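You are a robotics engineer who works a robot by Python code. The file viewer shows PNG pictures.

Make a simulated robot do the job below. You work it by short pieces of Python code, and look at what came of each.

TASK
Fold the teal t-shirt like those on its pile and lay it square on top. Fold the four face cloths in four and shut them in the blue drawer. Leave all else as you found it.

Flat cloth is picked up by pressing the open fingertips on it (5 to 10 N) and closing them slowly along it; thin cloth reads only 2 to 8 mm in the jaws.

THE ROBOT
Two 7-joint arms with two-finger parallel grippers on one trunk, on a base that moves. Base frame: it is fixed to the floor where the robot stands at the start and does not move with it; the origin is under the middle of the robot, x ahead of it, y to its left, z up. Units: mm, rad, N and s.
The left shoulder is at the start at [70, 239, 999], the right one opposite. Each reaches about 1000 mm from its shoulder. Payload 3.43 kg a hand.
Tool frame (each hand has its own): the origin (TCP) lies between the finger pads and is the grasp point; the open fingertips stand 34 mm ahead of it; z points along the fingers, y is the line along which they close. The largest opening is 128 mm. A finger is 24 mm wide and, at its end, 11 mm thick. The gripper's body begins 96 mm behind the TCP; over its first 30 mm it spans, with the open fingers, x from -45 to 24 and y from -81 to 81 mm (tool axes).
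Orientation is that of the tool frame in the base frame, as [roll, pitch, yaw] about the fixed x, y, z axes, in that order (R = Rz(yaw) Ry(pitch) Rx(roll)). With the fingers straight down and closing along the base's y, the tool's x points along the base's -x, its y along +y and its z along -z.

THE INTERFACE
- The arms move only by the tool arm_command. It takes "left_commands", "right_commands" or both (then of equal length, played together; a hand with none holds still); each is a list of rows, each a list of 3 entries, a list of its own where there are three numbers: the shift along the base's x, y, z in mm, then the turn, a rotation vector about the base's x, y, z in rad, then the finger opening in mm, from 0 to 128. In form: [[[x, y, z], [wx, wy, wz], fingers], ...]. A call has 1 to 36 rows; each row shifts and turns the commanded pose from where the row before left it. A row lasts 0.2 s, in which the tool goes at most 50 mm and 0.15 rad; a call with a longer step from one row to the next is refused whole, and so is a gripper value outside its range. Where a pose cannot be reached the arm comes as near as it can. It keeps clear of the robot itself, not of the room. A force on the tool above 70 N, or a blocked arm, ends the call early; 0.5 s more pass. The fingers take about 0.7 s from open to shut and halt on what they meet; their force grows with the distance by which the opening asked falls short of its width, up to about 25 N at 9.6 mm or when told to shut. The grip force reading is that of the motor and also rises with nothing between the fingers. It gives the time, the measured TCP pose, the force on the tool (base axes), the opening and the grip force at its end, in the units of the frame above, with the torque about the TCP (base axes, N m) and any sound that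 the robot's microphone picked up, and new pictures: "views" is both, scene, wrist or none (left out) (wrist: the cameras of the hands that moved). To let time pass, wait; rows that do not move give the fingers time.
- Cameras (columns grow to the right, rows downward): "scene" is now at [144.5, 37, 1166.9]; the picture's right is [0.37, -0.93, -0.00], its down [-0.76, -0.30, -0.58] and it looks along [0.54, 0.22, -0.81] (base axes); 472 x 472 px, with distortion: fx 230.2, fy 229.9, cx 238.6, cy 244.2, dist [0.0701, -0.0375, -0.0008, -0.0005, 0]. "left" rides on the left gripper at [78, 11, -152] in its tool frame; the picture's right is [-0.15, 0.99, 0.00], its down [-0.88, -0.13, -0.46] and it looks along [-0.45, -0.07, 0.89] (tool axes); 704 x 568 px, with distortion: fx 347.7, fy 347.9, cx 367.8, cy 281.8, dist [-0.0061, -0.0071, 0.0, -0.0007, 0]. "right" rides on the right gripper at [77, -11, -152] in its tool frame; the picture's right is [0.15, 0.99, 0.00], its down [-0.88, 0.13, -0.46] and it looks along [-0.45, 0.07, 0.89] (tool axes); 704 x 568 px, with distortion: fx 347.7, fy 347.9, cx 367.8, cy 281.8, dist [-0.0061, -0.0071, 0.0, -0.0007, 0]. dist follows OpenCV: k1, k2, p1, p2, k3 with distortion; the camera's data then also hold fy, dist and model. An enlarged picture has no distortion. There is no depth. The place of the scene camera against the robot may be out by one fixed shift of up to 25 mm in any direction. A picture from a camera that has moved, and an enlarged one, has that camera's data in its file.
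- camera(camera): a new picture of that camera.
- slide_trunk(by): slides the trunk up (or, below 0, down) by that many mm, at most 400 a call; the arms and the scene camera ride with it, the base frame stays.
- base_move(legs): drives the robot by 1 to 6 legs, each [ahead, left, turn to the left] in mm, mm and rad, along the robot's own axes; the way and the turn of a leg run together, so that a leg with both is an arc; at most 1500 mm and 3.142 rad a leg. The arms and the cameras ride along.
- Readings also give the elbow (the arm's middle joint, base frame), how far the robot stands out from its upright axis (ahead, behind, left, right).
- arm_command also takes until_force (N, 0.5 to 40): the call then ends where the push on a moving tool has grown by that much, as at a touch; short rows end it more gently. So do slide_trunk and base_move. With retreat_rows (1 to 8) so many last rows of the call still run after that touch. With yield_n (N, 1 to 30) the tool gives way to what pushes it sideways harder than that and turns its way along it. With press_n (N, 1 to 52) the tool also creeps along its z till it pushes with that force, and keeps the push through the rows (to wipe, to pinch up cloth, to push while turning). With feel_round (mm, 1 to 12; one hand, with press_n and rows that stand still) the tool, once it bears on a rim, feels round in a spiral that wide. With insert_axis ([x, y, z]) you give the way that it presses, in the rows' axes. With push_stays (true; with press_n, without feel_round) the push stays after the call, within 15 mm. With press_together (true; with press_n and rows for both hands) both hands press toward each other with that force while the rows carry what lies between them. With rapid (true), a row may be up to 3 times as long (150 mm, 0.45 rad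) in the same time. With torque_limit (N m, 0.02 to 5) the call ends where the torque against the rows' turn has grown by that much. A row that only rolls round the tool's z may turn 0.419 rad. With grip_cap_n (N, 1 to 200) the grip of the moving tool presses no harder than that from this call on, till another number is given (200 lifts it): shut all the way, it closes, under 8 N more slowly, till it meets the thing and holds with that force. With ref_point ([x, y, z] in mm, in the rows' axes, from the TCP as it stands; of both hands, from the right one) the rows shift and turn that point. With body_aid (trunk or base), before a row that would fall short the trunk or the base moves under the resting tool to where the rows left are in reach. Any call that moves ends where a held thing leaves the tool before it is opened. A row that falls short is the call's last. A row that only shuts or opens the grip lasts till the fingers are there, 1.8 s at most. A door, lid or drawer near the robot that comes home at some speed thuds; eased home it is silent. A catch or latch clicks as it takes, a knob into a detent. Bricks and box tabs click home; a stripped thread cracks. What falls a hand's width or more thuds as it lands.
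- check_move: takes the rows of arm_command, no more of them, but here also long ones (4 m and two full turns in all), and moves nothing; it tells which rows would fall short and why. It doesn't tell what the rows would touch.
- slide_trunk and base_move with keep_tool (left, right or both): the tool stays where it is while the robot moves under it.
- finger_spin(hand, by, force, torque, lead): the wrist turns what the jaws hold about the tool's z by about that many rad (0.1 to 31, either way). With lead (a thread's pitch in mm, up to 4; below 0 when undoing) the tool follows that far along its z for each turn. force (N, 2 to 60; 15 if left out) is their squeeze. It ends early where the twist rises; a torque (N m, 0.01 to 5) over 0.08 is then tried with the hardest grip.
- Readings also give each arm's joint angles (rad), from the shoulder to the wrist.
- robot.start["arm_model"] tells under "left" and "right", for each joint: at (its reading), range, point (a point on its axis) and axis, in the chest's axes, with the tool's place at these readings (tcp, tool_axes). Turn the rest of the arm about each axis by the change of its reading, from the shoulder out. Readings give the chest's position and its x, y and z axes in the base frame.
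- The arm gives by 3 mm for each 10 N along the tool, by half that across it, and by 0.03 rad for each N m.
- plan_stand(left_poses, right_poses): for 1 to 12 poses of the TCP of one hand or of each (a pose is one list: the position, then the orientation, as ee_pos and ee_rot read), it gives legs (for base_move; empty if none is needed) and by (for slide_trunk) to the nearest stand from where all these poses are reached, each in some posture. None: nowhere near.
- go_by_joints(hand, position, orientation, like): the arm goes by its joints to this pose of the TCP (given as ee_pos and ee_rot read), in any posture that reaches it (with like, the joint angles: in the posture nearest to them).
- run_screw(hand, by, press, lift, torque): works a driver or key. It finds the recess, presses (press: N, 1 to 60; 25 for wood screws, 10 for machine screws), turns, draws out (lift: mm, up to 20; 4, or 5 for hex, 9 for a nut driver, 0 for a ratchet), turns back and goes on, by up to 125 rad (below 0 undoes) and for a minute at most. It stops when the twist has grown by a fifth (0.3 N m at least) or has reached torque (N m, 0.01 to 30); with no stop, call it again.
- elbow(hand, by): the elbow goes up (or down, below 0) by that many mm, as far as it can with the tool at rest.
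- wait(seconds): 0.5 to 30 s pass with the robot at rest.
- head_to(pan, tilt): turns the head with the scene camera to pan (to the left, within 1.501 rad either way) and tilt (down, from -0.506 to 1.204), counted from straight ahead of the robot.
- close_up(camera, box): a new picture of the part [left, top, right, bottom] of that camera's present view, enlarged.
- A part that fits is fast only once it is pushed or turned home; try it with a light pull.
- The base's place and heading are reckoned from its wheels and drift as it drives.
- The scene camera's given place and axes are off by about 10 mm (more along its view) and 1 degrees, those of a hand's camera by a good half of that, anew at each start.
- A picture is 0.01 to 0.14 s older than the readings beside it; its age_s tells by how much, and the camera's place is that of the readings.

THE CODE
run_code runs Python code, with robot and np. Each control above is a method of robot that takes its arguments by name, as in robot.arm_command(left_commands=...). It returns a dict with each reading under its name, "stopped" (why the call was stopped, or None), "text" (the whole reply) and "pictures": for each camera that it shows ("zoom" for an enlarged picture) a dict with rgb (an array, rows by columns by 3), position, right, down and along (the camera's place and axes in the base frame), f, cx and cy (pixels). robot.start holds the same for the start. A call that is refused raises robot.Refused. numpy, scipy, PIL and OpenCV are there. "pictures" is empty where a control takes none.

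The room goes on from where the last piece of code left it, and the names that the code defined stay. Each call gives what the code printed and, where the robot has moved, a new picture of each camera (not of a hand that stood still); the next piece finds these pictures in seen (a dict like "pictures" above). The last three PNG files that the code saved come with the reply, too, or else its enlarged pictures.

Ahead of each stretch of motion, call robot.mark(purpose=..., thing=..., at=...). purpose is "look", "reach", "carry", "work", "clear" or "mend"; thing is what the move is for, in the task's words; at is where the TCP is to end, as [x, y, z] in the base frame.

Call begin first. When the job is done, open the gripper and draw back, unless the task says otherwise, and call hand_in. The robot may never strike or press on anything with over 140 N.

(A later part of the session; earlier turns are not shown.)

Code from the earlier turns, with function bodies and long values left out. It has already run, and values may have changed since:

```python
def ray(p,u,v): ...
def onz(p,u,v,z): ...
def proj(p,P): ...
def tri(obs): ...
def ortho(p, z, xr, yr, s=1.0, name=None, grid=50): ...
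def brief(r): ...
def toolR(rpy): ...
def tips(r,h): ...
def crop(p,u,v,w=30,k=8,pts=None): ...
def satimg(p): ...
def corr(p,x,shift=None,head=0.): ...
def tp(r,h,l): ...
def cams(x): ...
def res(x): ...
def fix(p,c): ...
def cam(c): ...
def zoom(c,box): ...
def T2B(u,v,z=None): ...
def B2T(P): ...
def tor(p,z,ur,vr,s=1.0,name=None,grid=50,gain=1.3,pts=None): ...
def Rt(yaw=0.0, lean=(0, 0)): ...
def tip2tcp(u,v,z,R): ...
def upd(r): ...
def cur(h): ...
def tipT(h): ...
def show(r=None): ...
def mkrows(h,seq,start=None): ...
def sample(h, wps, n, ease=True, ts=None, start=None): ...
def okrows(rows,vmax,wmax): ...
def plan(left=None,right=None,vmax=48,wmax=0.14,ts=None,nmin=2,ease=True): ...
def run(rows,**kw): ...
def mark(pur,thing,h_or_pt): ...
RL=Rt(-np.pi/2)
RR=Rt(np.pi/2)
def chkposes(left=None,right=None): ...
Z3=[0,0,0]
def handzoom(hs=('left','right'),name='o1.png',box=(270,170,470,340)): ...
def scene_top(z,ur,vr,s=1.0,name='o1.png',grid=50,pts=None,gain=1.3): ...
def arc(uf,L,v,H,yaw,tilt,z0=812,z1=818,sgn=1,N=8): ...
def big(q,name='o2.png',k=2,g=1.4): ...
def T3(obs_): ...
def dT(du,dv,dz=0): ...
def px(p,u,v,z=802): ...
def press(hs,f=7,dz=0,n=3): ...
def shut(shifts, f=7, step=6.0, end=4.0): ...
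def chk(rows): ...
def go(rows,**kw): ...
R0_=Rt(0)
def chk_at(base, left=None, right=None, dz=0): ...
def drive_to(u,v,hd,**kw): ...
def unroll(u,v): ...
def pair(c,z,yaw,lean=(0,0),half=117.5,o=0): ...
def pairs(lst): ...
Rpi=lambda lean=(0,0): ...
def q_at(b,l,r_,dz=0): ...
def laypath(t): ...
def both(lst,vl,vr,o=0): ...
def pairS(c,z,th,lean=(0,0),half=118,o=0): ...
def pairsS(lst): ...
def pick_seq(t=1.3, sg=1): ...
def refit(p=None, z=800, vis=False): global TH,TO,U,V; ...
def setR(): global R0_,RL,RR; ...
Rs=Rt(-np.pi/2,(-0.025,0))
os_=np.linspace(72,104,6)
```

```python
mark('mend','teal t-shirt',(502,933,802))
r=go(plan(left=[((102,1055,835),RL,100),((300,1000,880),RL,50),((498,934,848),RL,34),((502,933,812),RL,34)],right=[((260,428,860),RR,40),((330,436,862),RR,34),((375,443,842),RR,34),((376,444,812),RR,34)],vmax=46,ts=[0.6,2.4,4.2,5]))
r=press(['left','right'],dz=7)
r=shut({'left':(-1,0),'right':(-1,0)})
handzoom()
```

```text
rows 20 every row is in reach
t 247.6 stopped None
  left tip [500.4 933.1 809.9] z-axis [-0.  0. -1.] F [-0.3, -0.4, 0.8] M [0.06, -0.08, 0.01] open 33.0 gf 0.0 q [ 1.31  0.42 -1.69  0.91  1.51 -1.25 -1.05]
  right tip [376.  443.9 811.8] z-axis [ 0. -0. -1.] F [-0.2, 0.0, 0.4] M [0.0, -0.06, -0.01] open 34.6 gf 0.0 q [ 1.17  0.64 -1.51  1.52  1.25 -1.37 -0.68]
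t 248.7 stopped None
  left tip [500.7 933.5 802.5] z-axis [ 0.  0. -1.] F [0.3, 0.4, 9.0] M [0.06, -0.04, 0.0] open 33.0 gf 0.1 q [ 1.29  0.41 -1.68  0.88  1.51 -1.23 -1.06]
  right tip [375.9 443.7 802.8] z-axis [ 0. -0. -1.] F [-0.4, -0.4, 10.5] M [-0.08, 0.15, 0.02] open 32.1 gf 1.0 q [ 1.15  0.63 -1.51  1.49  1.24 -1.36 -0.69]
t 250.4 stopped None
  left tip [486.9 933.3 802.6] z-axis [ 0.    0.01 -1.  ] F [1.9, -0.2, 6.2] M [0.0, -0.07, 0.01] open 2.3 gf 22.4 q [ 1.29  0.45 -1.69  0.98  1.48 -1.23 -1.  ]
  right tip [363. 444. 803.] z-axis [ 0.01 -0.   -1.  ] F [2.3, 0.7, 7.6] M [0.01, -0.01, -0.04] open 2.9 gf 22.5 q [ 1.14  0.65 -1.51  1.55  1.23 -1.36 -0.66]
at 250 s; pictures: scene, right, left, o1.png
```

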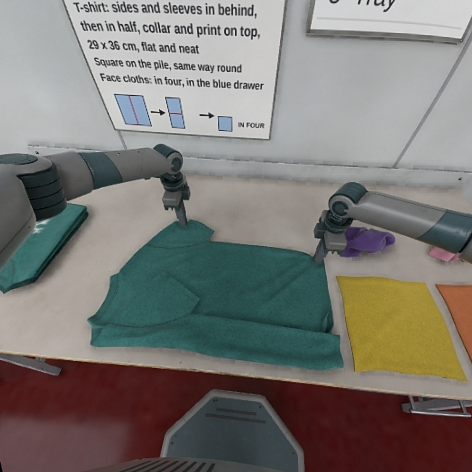

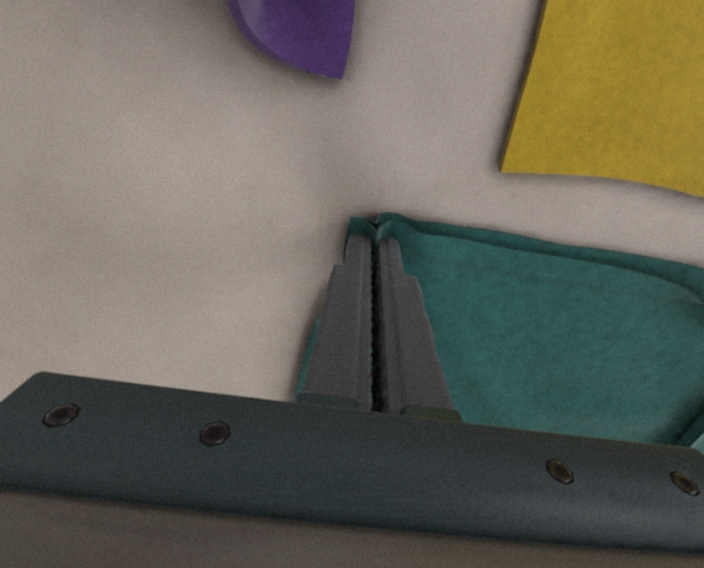

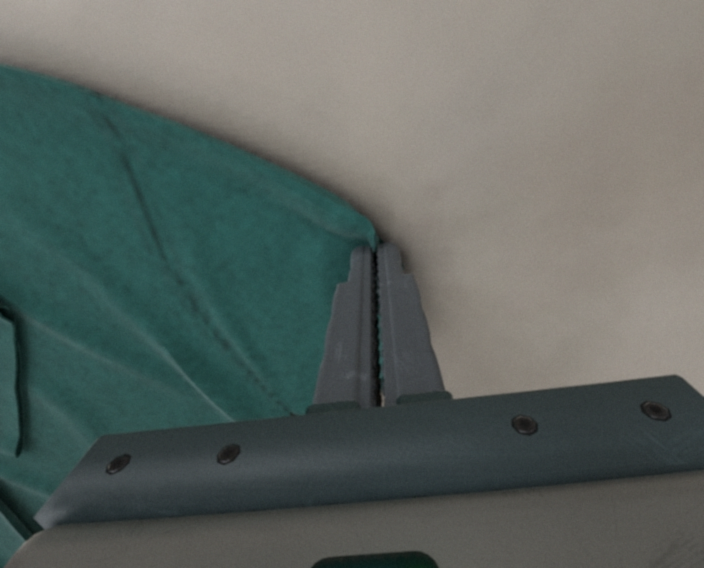

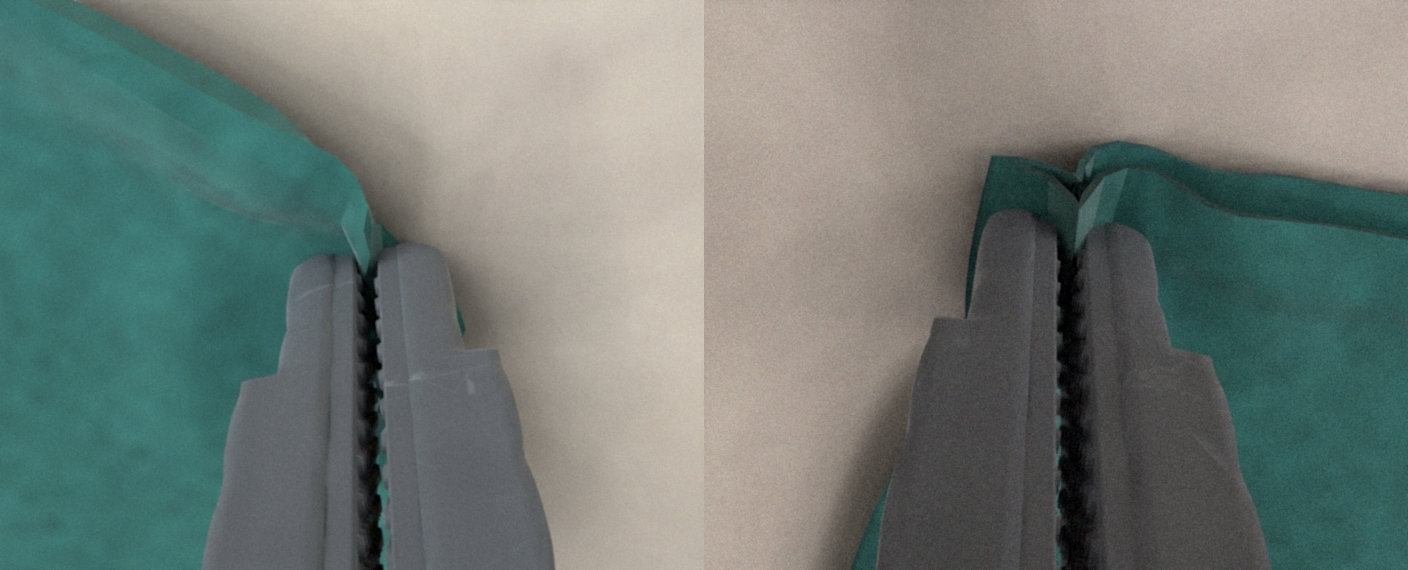

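```python
wl=arc(335,152,934,130,-np.pi/2,0.5,z0=806,z1=824,sgn=-1);wr=arc(329,34,444,46,np.pi/2,0.85,z0=806,z1=822,sgn=-1)
mark('mend','teal t-shirt',(183,934,824))
r=go(plan(left=wl,right=wr,vmax=32,ts=np.arange(1,9)))
q=scene_top(808,(-50,450),(350,1250),1.1)
```

```text
rows 19 every row is in reach
t 254.9 stopped None
  left tip [181.3 934.7 820.1] z-axis [ 0.48  0.   -0.88] F [-0.2, 0.4, 1.6] M [-0.13, 0.12, 0.0] open 2.3 gf 21.9 q [ 1.04  0.98 -1.9   2.43  0.27 -1.38  0.14]
  right tip [293.4 444.  818.4] z-axis [ 0.75  0.   -0.66] F [-2.2, -0.1, -0.6] M [0.0, -0.26, -0.04] open 2.5 gf 21.6 q [ 0.79  0.89 -1.62  2.2  -0.1  -1.31  0.05]
at 255 s; pictures: scene, right, left, o1.png
```

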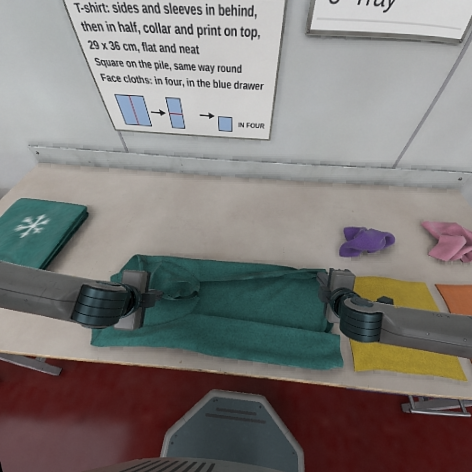

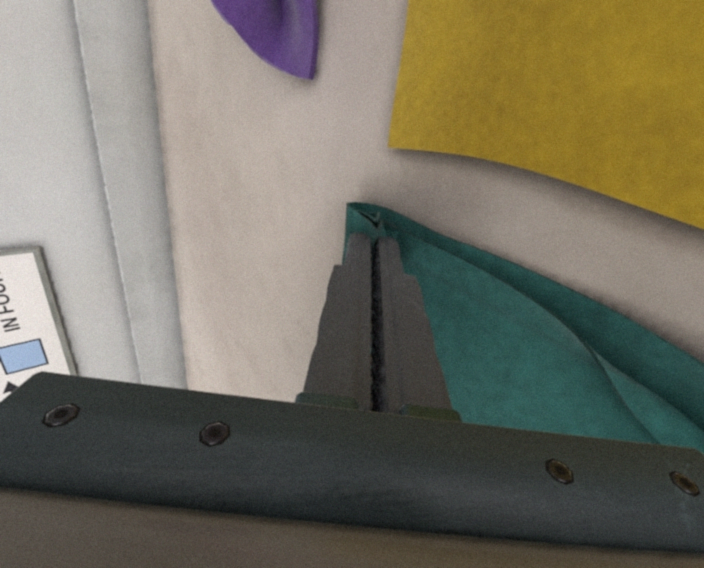

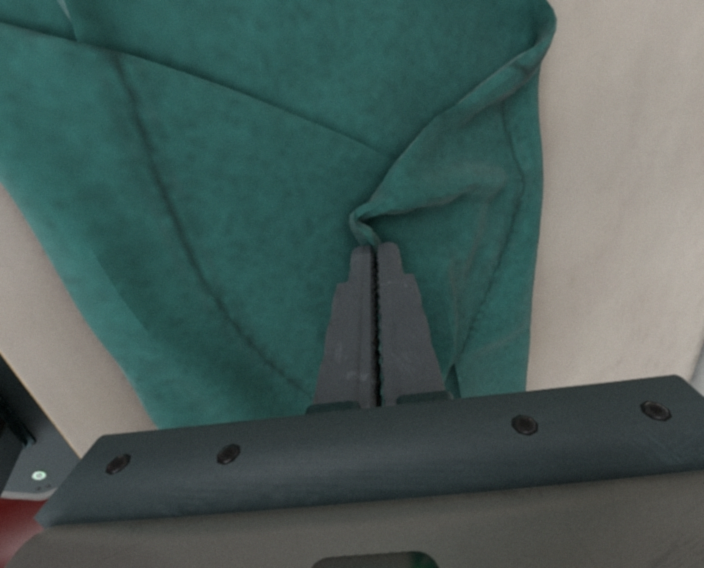

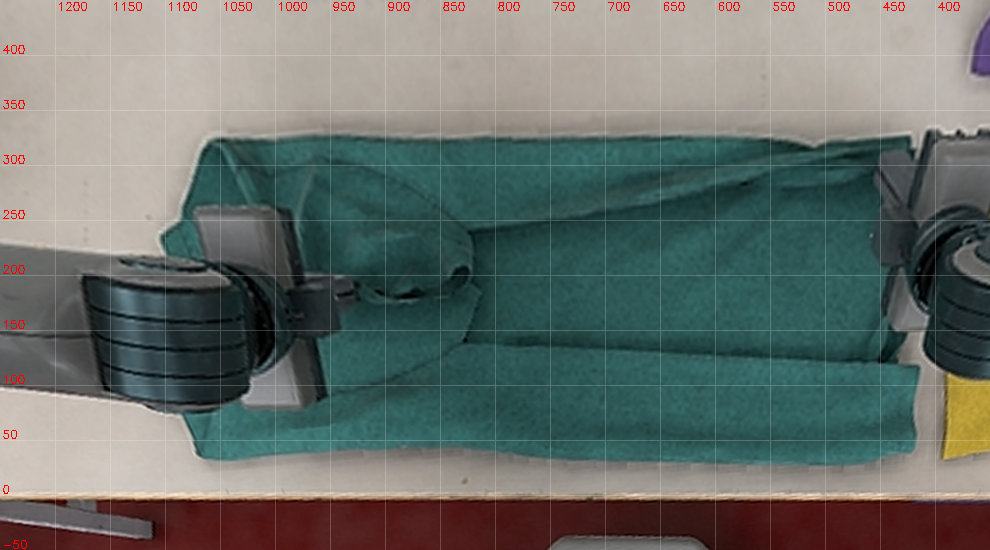

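```python
RLt=Rt(-np.pi/2,(0.45,0));RRt=Rt(np.pi/2,(0.85,0))
r=go(plan(left=[((171,936,822),RLt,0)],right=[((280,443,821),RRt,0)],vmax=8))
rows=plan(left=[((171,936,826),Rt(-np.pi/2,(0.35,0)),26),((178,932,817),Rt(-np.pi/2,(0.1,0)),26),((145,930,815),RL,26),((112,928,816),RL,26),((125,900,880),RL,30)],
 right=[((277,443,827),RRt,26),((266,443,830),Rt(np.pi/2,(0.5,0)),30),((248,444,824),Rt(np.pi/2,(0.2,0)),30),((225,446,828),RR,30),((250,455,890),RR,34)],vmax=20,ts=[1,2,3,4,5.3],ease=False)
r=go(rows)
q=scene_top(808,(-50,450),(350,1250),1.1)
big(zoom('scene',(70,200,370,400)),'o2.png',2.2,1.6)
```

```text
rows 2 every row is in reach
t 256.1 stopped None
  left tip [171.  935.5 822. ] z-axis [ 0.44 -0.   -0.9 ] F [0.0, -0.2, 1.3] M [-0.03, 0.07, 0.04] open 2.3 gf 22.6 q [ 1.06  0.99 -1.9   2.44  0.33 -1.38  0.13]
  right tip [279.8 443.1 821.4] z-axis [ 0.75  0.   -0.66] F [-2.0, 0.4, -1.4] M [-0.02, -0.28, -0.09] open 2.5 gf 21.7 q [ 0.77  0.9  -1.62  2.23 -0.12 -1.33  0.05]
rows 23 every row is in reach
t 262.1 stopped None
  left tip [126.2 899.7 879.9] z-axis [ 0.  0. -1.] F [0.1, -0.3, 0.0] M [0.05, 0.0, 0.0] open 30.2 gf 0.1 q [ 1.32  0.89 -1.82  2.41  1.13 -1.41  0.02]
  right tip [250.  455.1 890.1] z-axis [ 0.01  0.   -1.  ] F [0.1, -0.1, -0.3] M [0.03, 0.02, -0.02] open 32.5 gf 0.1 q [ 1.19  0.81 -1.48  2.05  1.25 -1.52 -0.35]
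at 262 s; pictures: scene, right, left, o1.png, o2.png
```

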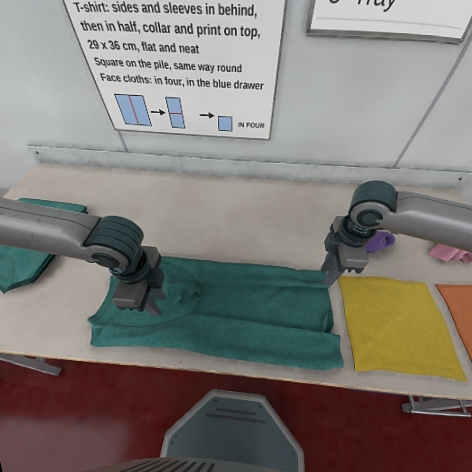

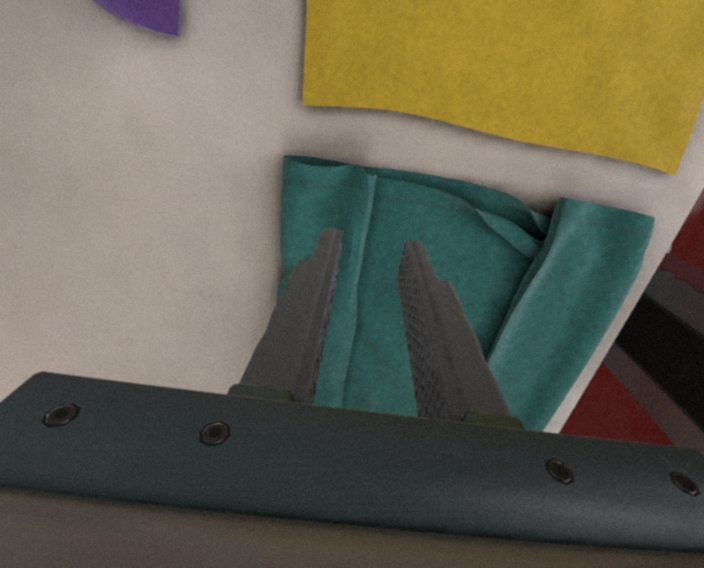

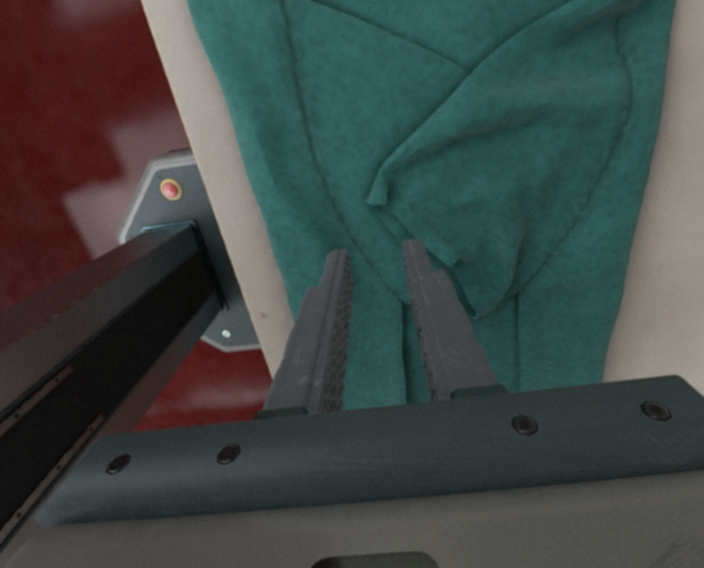

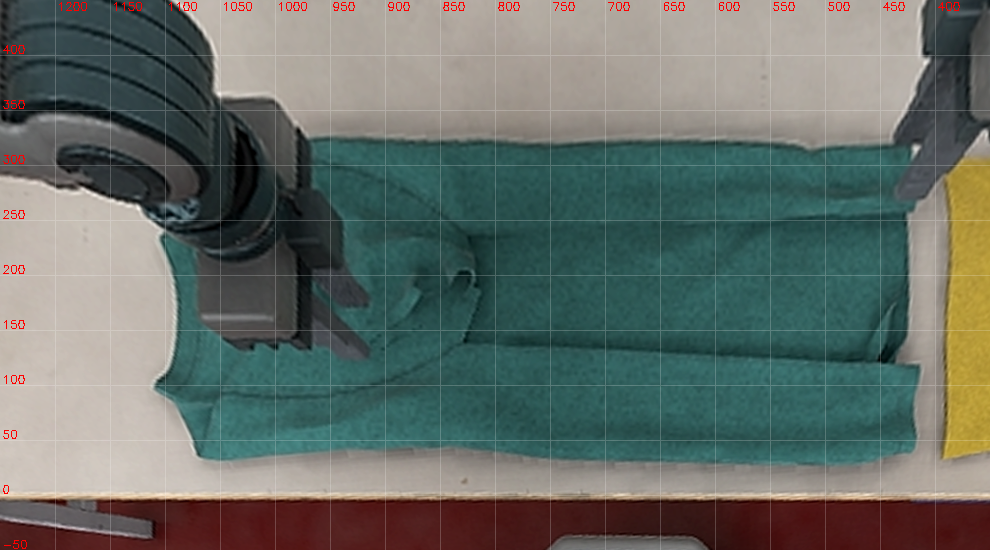

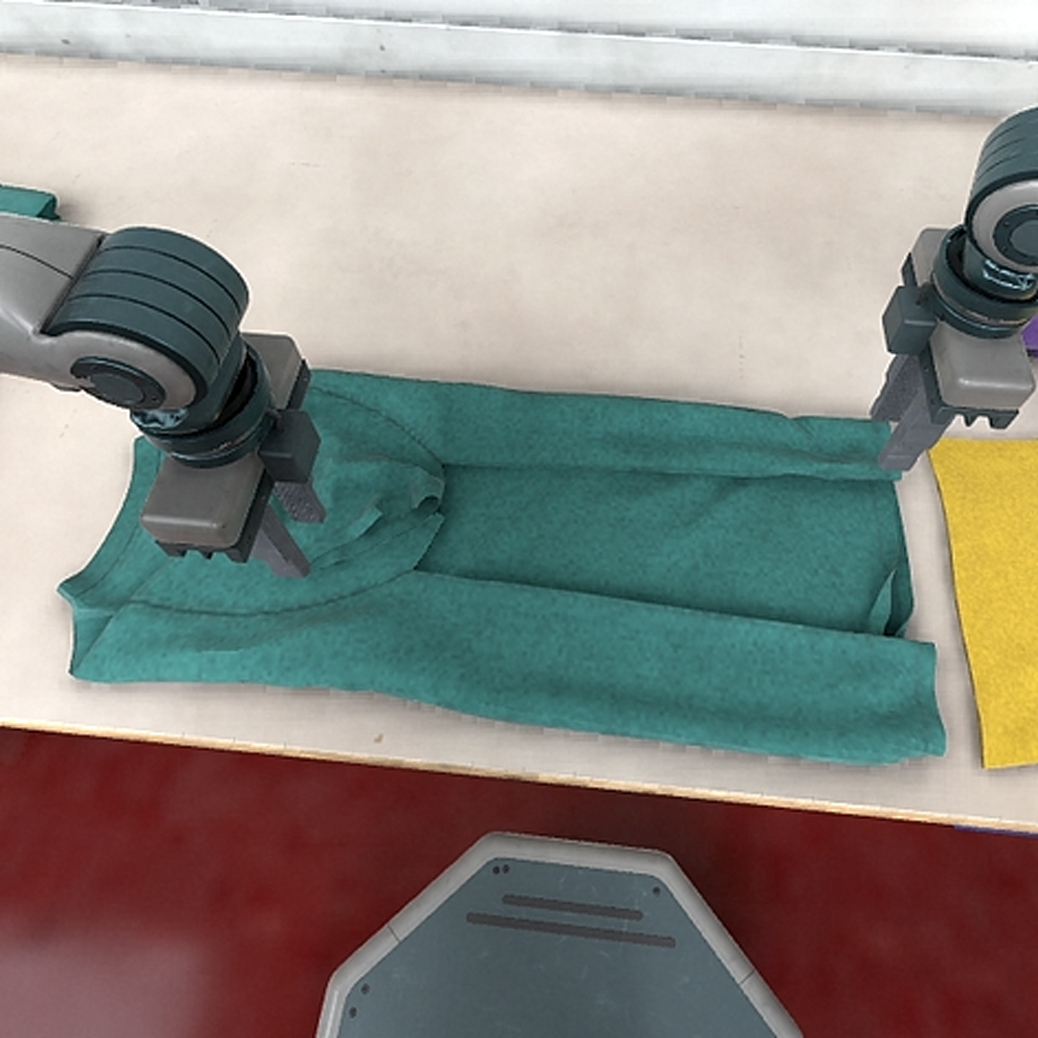

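```python
big(zoom('right',(440,150,680,340)),'o1.png',1.4,1.9)
big(zoom('scene',(295,305,360,375)),'o2.png',2,1.8)
```

```text
at 262 s; pictures: o1.png, o2.png
```

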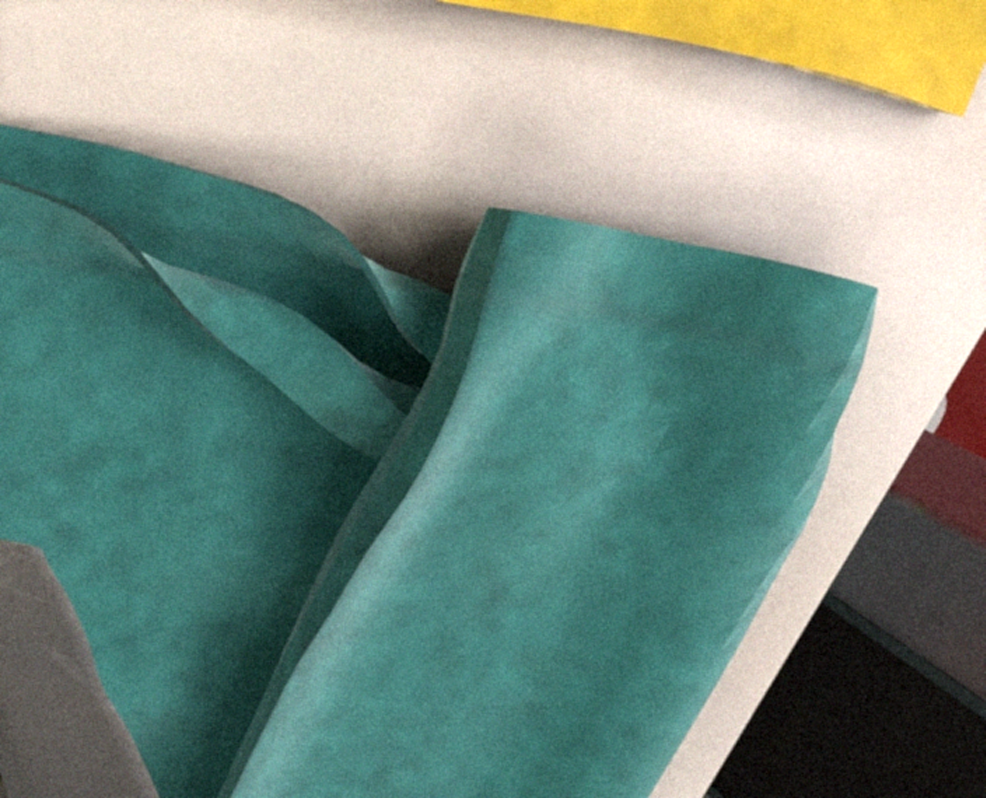

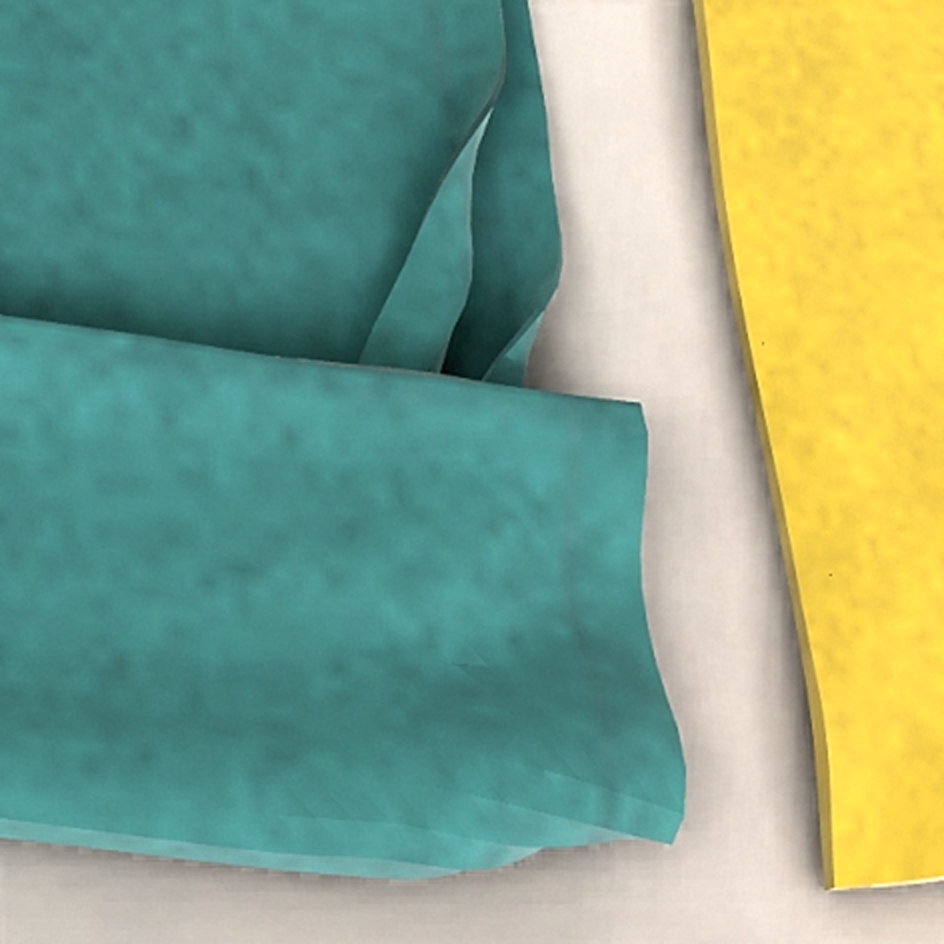

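```python
mark('mend','teal t-shirt',(76,460,806))
rows=plan(left=[((105,660,900),Rt(-0.7),46),((78,472,858),R0_,46),((76,460,830),R0_,46),((76,460,816),R0_,46)],right=[((285,440,895),Rt(0.7),42),((292,455,860),R0_,42),((292,456,830),R0_,42),((292,456,815),R0_,42)],ts=[1,2,2.35,2.6])
r=go(rows)
r=press(['left','right'],f=8,dz=6)
r=shut({'left':(0,1),'right':(0,1)},f=8,end=8)
handzoom(box=(270,150,470,330))
```

```text
rows 19 every row is in reach
t 266.9 stopped None
  left tip [ 75.6 460.3 816. ] z-axis [-0. -0. -1.] F [0.4, -0.3, 0.1] M [0.06, 0.07, 0.01] open 46.2 gf 0.0 q [ 0.99 -0.22 -1.66  1.66  1.01 -1.66  1.89]
  right tip [292.5 456.6 814.8] z-axis [-0.01  0.01 -1.  ] F [0.2, 0.2, 0.4] M [-0.06, 0.02, 0.0] open 41.6 gf 0.1 q [ 1.02  0.72 -1.37  1.81  1.14 -1.5   1.05]
t 267.9 stopped None
  left tip [ 75.2 460.  804.6] z-axis [-0. -0. -1.] F [0.2, -0.4, 6.9] M [0.07, 0.07, 0.02] open 46.2 gf 0.0 q [ 0.98 -0.22 -1.67  1.64  1.   -1.64  1.87]
  right tip [292.2 456.9 805.3] z-axis [-0.01  0.01 -1.  ] F [-0.3, -0.8, 8.7] M [-0.06, 0.04, 0.02] open 41.8 gf 0.9 q [ 1.    0.71 -1.38  1.79  1.12 -1.48  1.04]
t 274.7 stopped None
  left tip [ 75.2 477.5 806. ] z-axis [-0.01 -0.   -1.  ] F [-0.2, -1.5, 7.8] M [-0.03, 0.02, 0.02] open 6.9 gf 17.3 q [ 0.98 -0.18 -1.66  1.7   0.99 -1.66  1.89]
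  right tip [292.4 473.2 805.3] z-axis [-0.01  0.   -1.  ] F [-0.5, -2.0, 7.9] M [-0.07, 0.01, 0.0] open 8.6 gf 6.2 q [ 1.    0.68 -1.38  1.79  1.11 -1.5   1.07]
at 275 s; pictures: scene, right, left, o1.png
```

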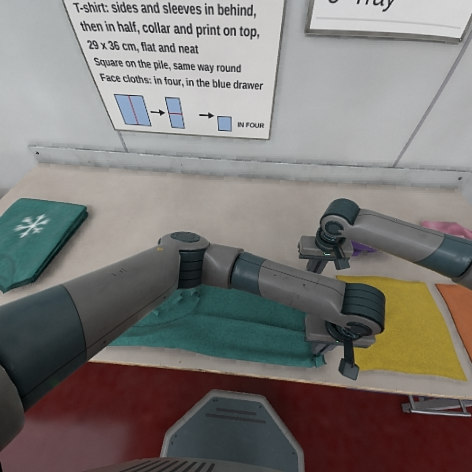

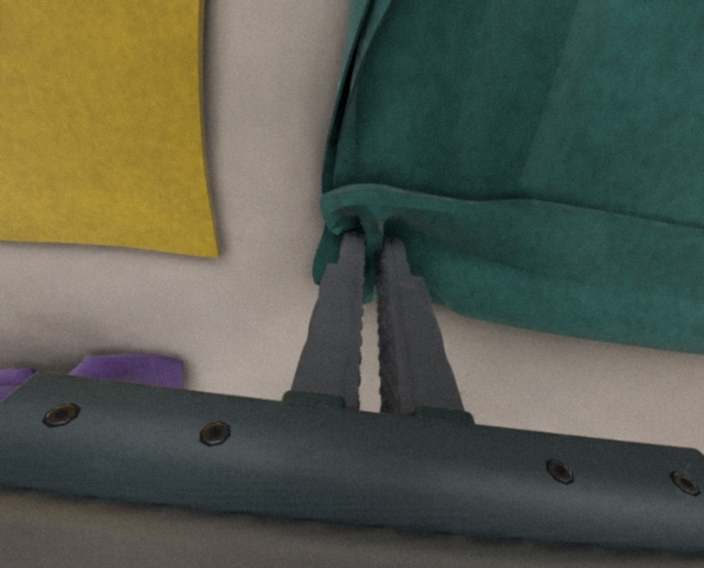

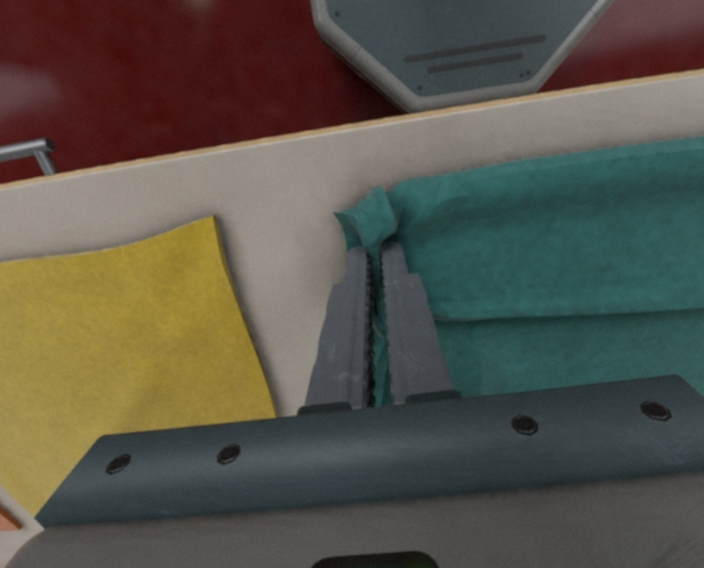

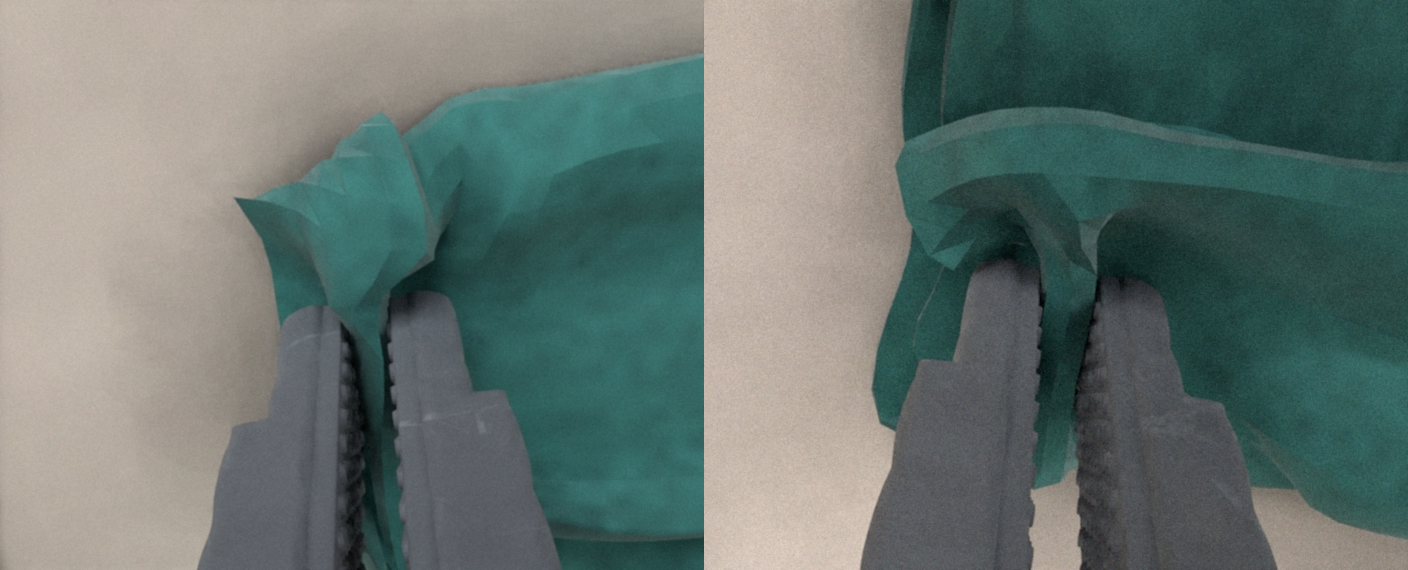

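```python
rows=plan(left=[((75,490,835),R0_,0),((75,520,880),R0_,0)],right=[((292,486,835),R0_,0),((292,517,880),R0_,0)],vmax=24)
r=go(rows)
handzoom(box=(250,110,500,330))
```

```text
rows 5 every row is in reach
t 276.3 stopped None
  left tip [ 76. 521. 877.] z-axis [ 0. -0. -1.] F [0.3, -0.9, 0.2] M [0.16, -0.02, 0.01] open 6.5 gf 16.8 q [ 1.1  -0.11 -1.62  1.92  1.13 -1.73  2.01]
  right tip [291.7 516.7 876.5] z-axis [ 0.  0. -1.] F [0.0, -0.1, -0.4] M [-0.01, 0.05, 0.0] open 3.6 gf 25.0 q [ 1.09  0.62 -1.33  1.88  1.18 -1.64  1.19]
at 276 s; pictures: scene, right, left, o1.png
```

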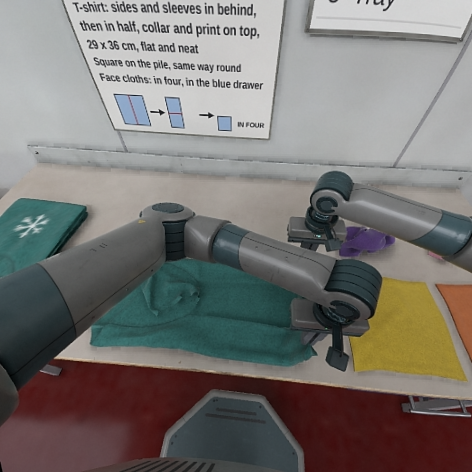

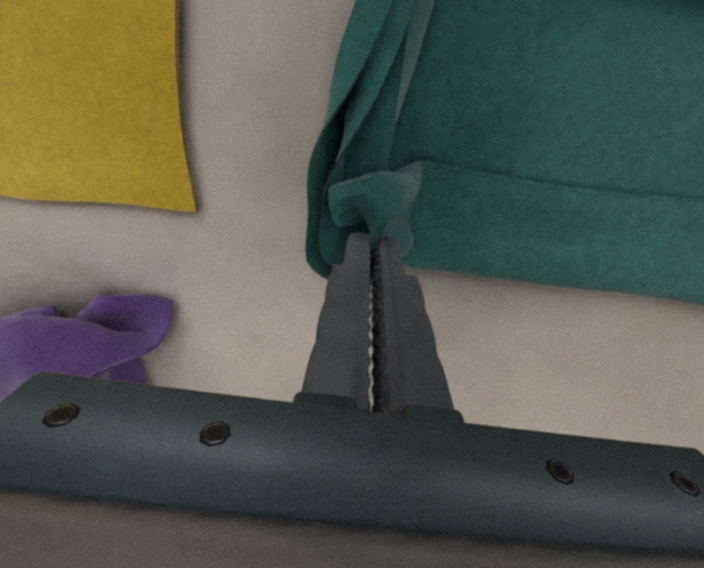

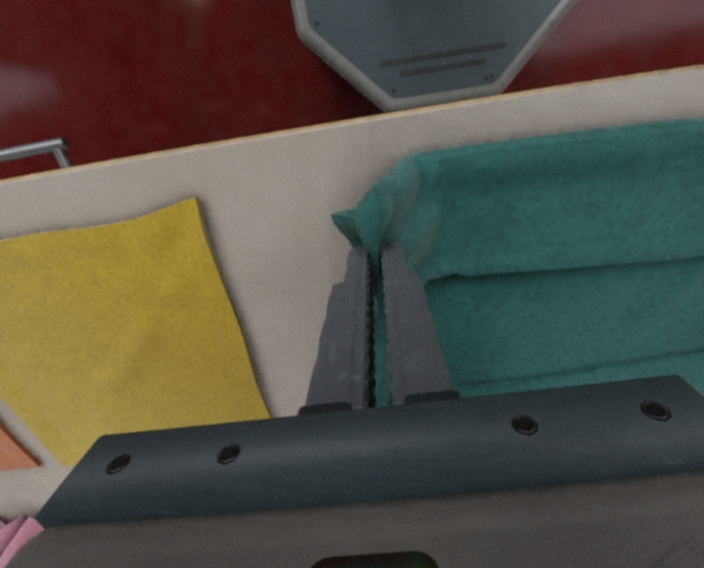

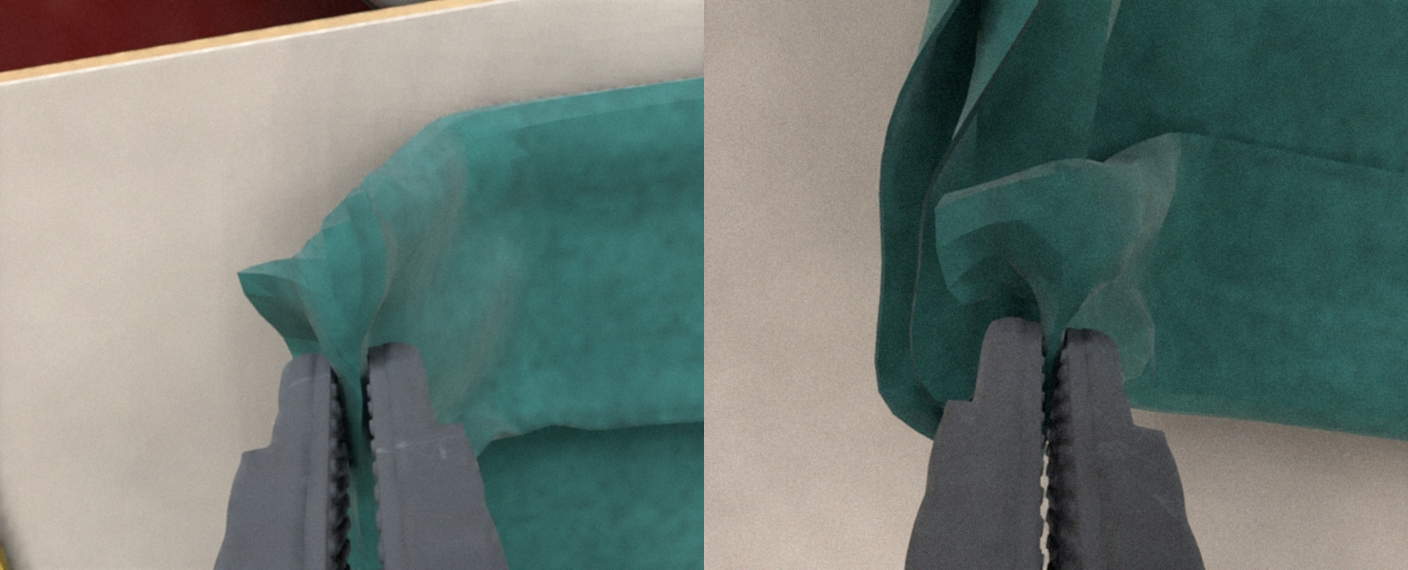

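```python
mark('mend','teal t-shirt',(75,1005,830))
Ra=Rt(0,(0,-0.1))
r=go(plan(left=[((78,610,972),R0_,0),((80,745,1052),Ra,0)],right=[((295,607,972),R0_,0),((297,745,1055),Ra,0)],vmax=36))
r=drive_to(-290,965,0.0,keep_tool='both')
refit();setR();show()
q=scene_top(804,(0,400),(680,1230),1.8,grid=20)
```

```text
rows 10 left hand would fall short: row 10 (row 10: joint 4 at its end (1 is at the shoulder); short by 10.0 mm and 0.0 rad; the last pose is in reach with the trunk moved by -50.0 mm; with body_aid the robot looks for a place from which the rows are in reach)
Traceback (most recent call last):
  File "code80", line 4, in <module>
    r=go(plan(left=[((78,610,972),R0_,0),((80,745,1052),Ra,0)],right=[((295,607,972),R0_,0),((297,745,1055),Ra,0)],vmax=36))
  File "code31", line 16, in go
    assert chk(rows),'not in reach'
           ~~~^^^^^^
AssertionError: not in reach
at 276 s; pictures: scene
```

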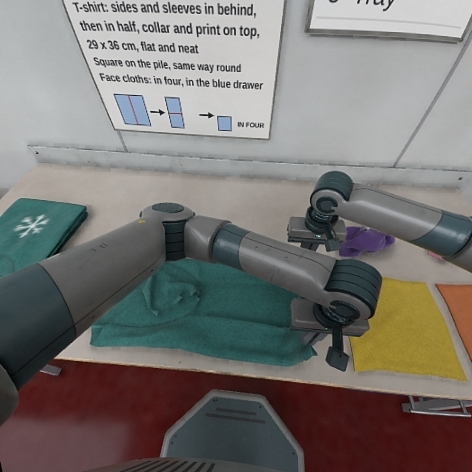

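```python
r=go(plan(left=[((85,580,950),R0_,0),((92,640,1018),R0_,0)],right=[((302,578,950),R0_,0),((309,638,1020),R0_,0)],vmax=36))
r=drive_to(-280,925,-0.011)
refit();setR();show()
q=scene_top(804,(0,400),(680,1230),1.8,grid=20)
```

```text
rows 7 every row is in reach
t 278.5 stopped None
  left tip [  92.2  640.8 1017.8] z-axis [ 0. -0. -1.] F [-0.2, -0.5, -0.3] M [0.08, -0.09, 0.01] open 6.5 gf 17.2 q [ 1.47  0.14 -1.51  2.27  1.51 -1.67  2.14]
  right tip [ 308.5  638.6 1020. ] z-axis [ 0.  0. -1.] F [0.0, -0.1, -0.4] M [0.0, 0.05, 0.0] open 3.6 gf 24.7 q [ 1.41  0.36 -1.38  1.79  1.45 -1.73  1.4 ]
t 281.1 stopped None
  left tip [  77.7  877.5 1018.2] z-axis [-0. -0. -1.] F [0.3, -0.1, 0.3] M [0.02, -0.02, 0.02] open 6.5 gf 16.6 q [ 1.47  0.13 -1.51  2.27  1.52 -1.67  2.14]
  right tip [ 294.6  874.5 1020.1] z-axis [ 0.  0. -1.] F [0.0, 0.2, -0.4] M [-0.05, 0.04, 0.01] open 3.6 gf 25.1 q [ 1.41  0.36 -1.38  1.79  1.45 -1.73  1.4 ]
base [-274.6  920.3] -0.017
edge u at robot 1.5 slope -0.0008 n 217 sd 0.5 span 438..1546
t 281.1 stopped None
  left tip [  76.1  877.5 1018.2] z-axis [-0. -0. -1.] F [0.3, -0.1, 0.3] M [0.02, -0.02, 0.02] open 6.5 gf 16.6 q [ 1.47  0.13 -1.51  2.27  1.52 -1.67  2.14]
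  right tip [ 293.1  874.2 1020.1] z-axis [ 0.  0. -1.] F [0.0, 0.2, -0.4] M [-0.05, 0.04, 0.01] open 3.6 gf 25.1 q [ 1.41  0.36 -1.38  1.79  1.45 -1.73  1.4 ]
at 281 s; pictures: scene, right, left, o1.png
```

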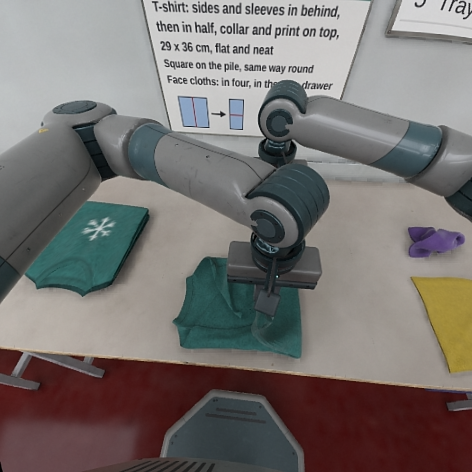

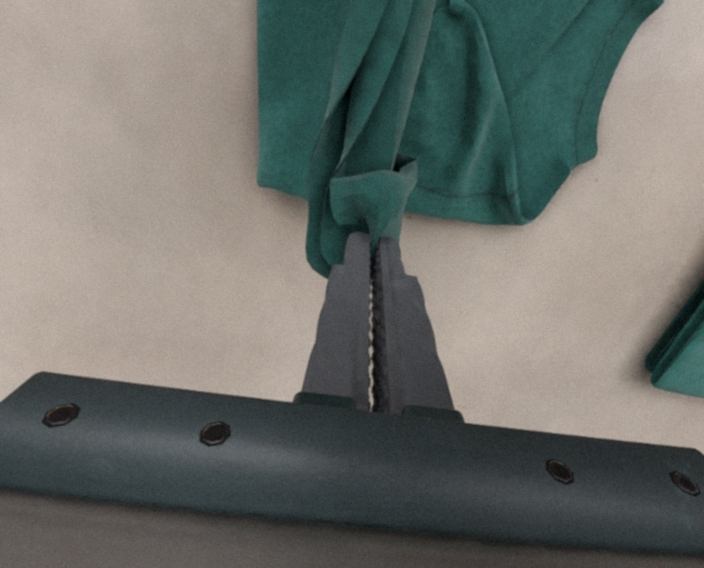

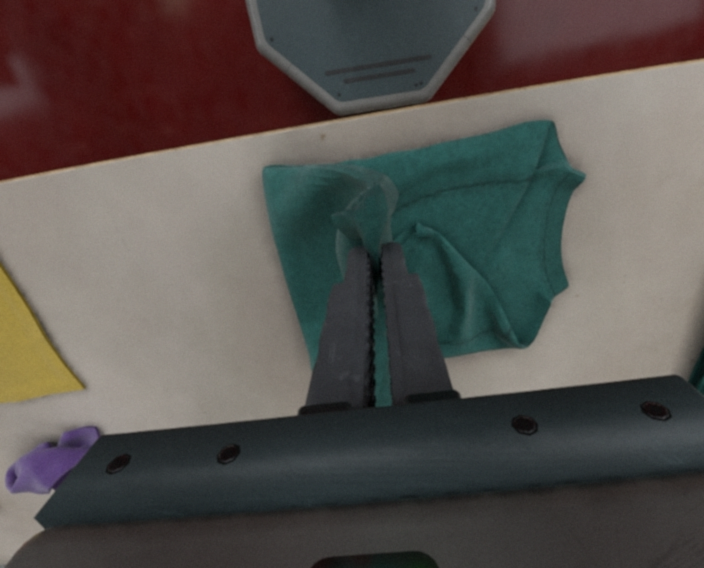

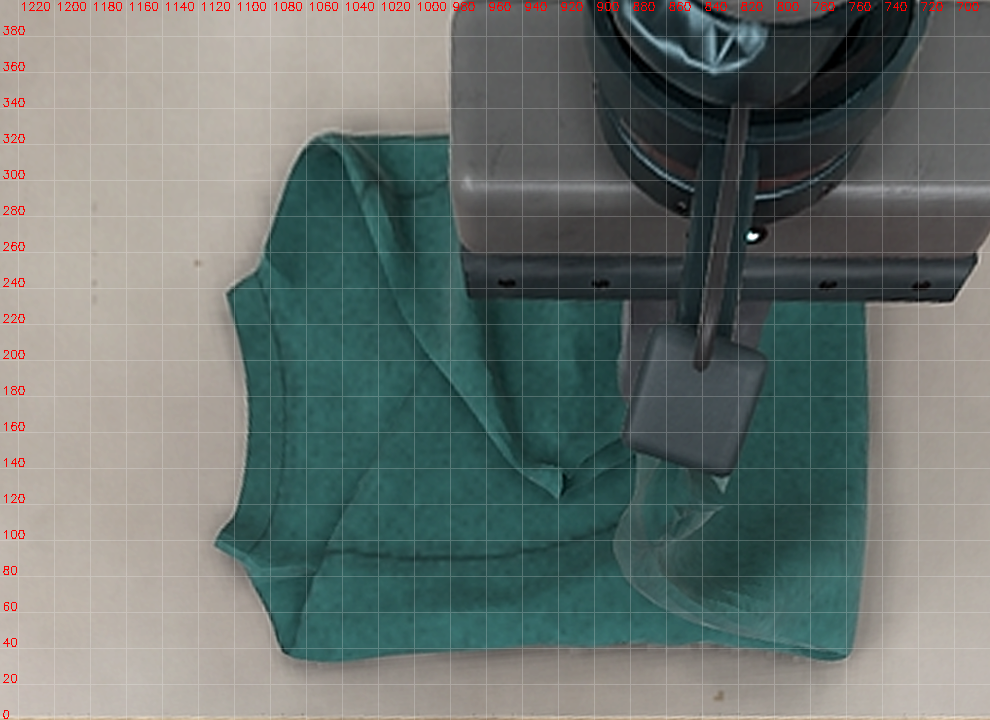

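```python
for t_ in (0.65,0.5,0.35):
    Rf=Rt(0,(0,-t_));Rm=Rt(0,(0,-t_/2))
    rows=plan(left=[((76,960,925),Rm,0),((76,992,865),Rf,0),((76,1006,830),Rf,0)],right=[((293,962,925),Rm,0),((293,998,865),Rf,0),((293,1012,830),Rf,0)],vmax=32)
    if chk(rows): break
else: raise SystemExit
r=run(rows)
R4=Rt(0,(0,-0.35))
r=go(plan(left=[((76,1007,835),R4,36)],right=[((293,1013,835),R4,36)],vmax=5,nmin=3))
q=scene_top(818,(0,400),(680,1230),1.8,grid=20)
big(q,'o2.png',2,1.5)
```

```text
rows 10 right hand would fall short: row 9, 10 (row 9: the arm would meet the robot's body; short by 10.0 mm and 0.0 rad; no clear posture reaches the last pose from here; it does with the base 0.0 mm ahead and 100.0 to the left; it does with the tool turned by [0.524, 0.07, 0.0] rad about the base axes; with body_aid the robot looks for a place from which the rows are in reach)
rows 10 every row is in reach
t 284.7 stopped None
  left tip [  76.4 1005.4  830.2] z-axis [ 0.   -0.48 -0.88] F [0.2, 0.1, 1.5] M [0.11, 0.01, 0.03] open 6.3 gf 16.2 q [ 0.96  0.89 -1.68  2.37  0.88 -0.96  1.56]
  right tip [ 293.3 1011.7  829.8] z-axis [-0.   -0.48 -0.88] F [-0.9, -2.3, -0.2] M [0.29, -0.05, 0.06] open 3.6 gf 24.5 q [ 1.25 -0.33 -1.8   0.91  1.26 -1.76  1.29]
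rows 3 every row is in reach
t 286.1 stopped None
  left tip [  76.1 1006.4  834.7] z-axis [ 0.   -0.34 -0.94] F [0.0, 0.2, 1.3] M [0.04, 0.02, -0.01] open 36.3 gf 0.1 q [ 1.01  0.79 -1.68  2.4   0.88 -1.18  1.67]
  right tip [ 293.1 1012.6  835. ] z-axis [-0.   -0.34 -0.94] F [-0.5, -1.4, -0.8] M [0.14, -0.09, 0.04] open 36.3 gf 0.0 q [ 1.28 -0.21 -1.76  1.1   1.28 -1.68  1.35]
at 286 s; pictures: scene, right, left, o1.png, o2.png
```

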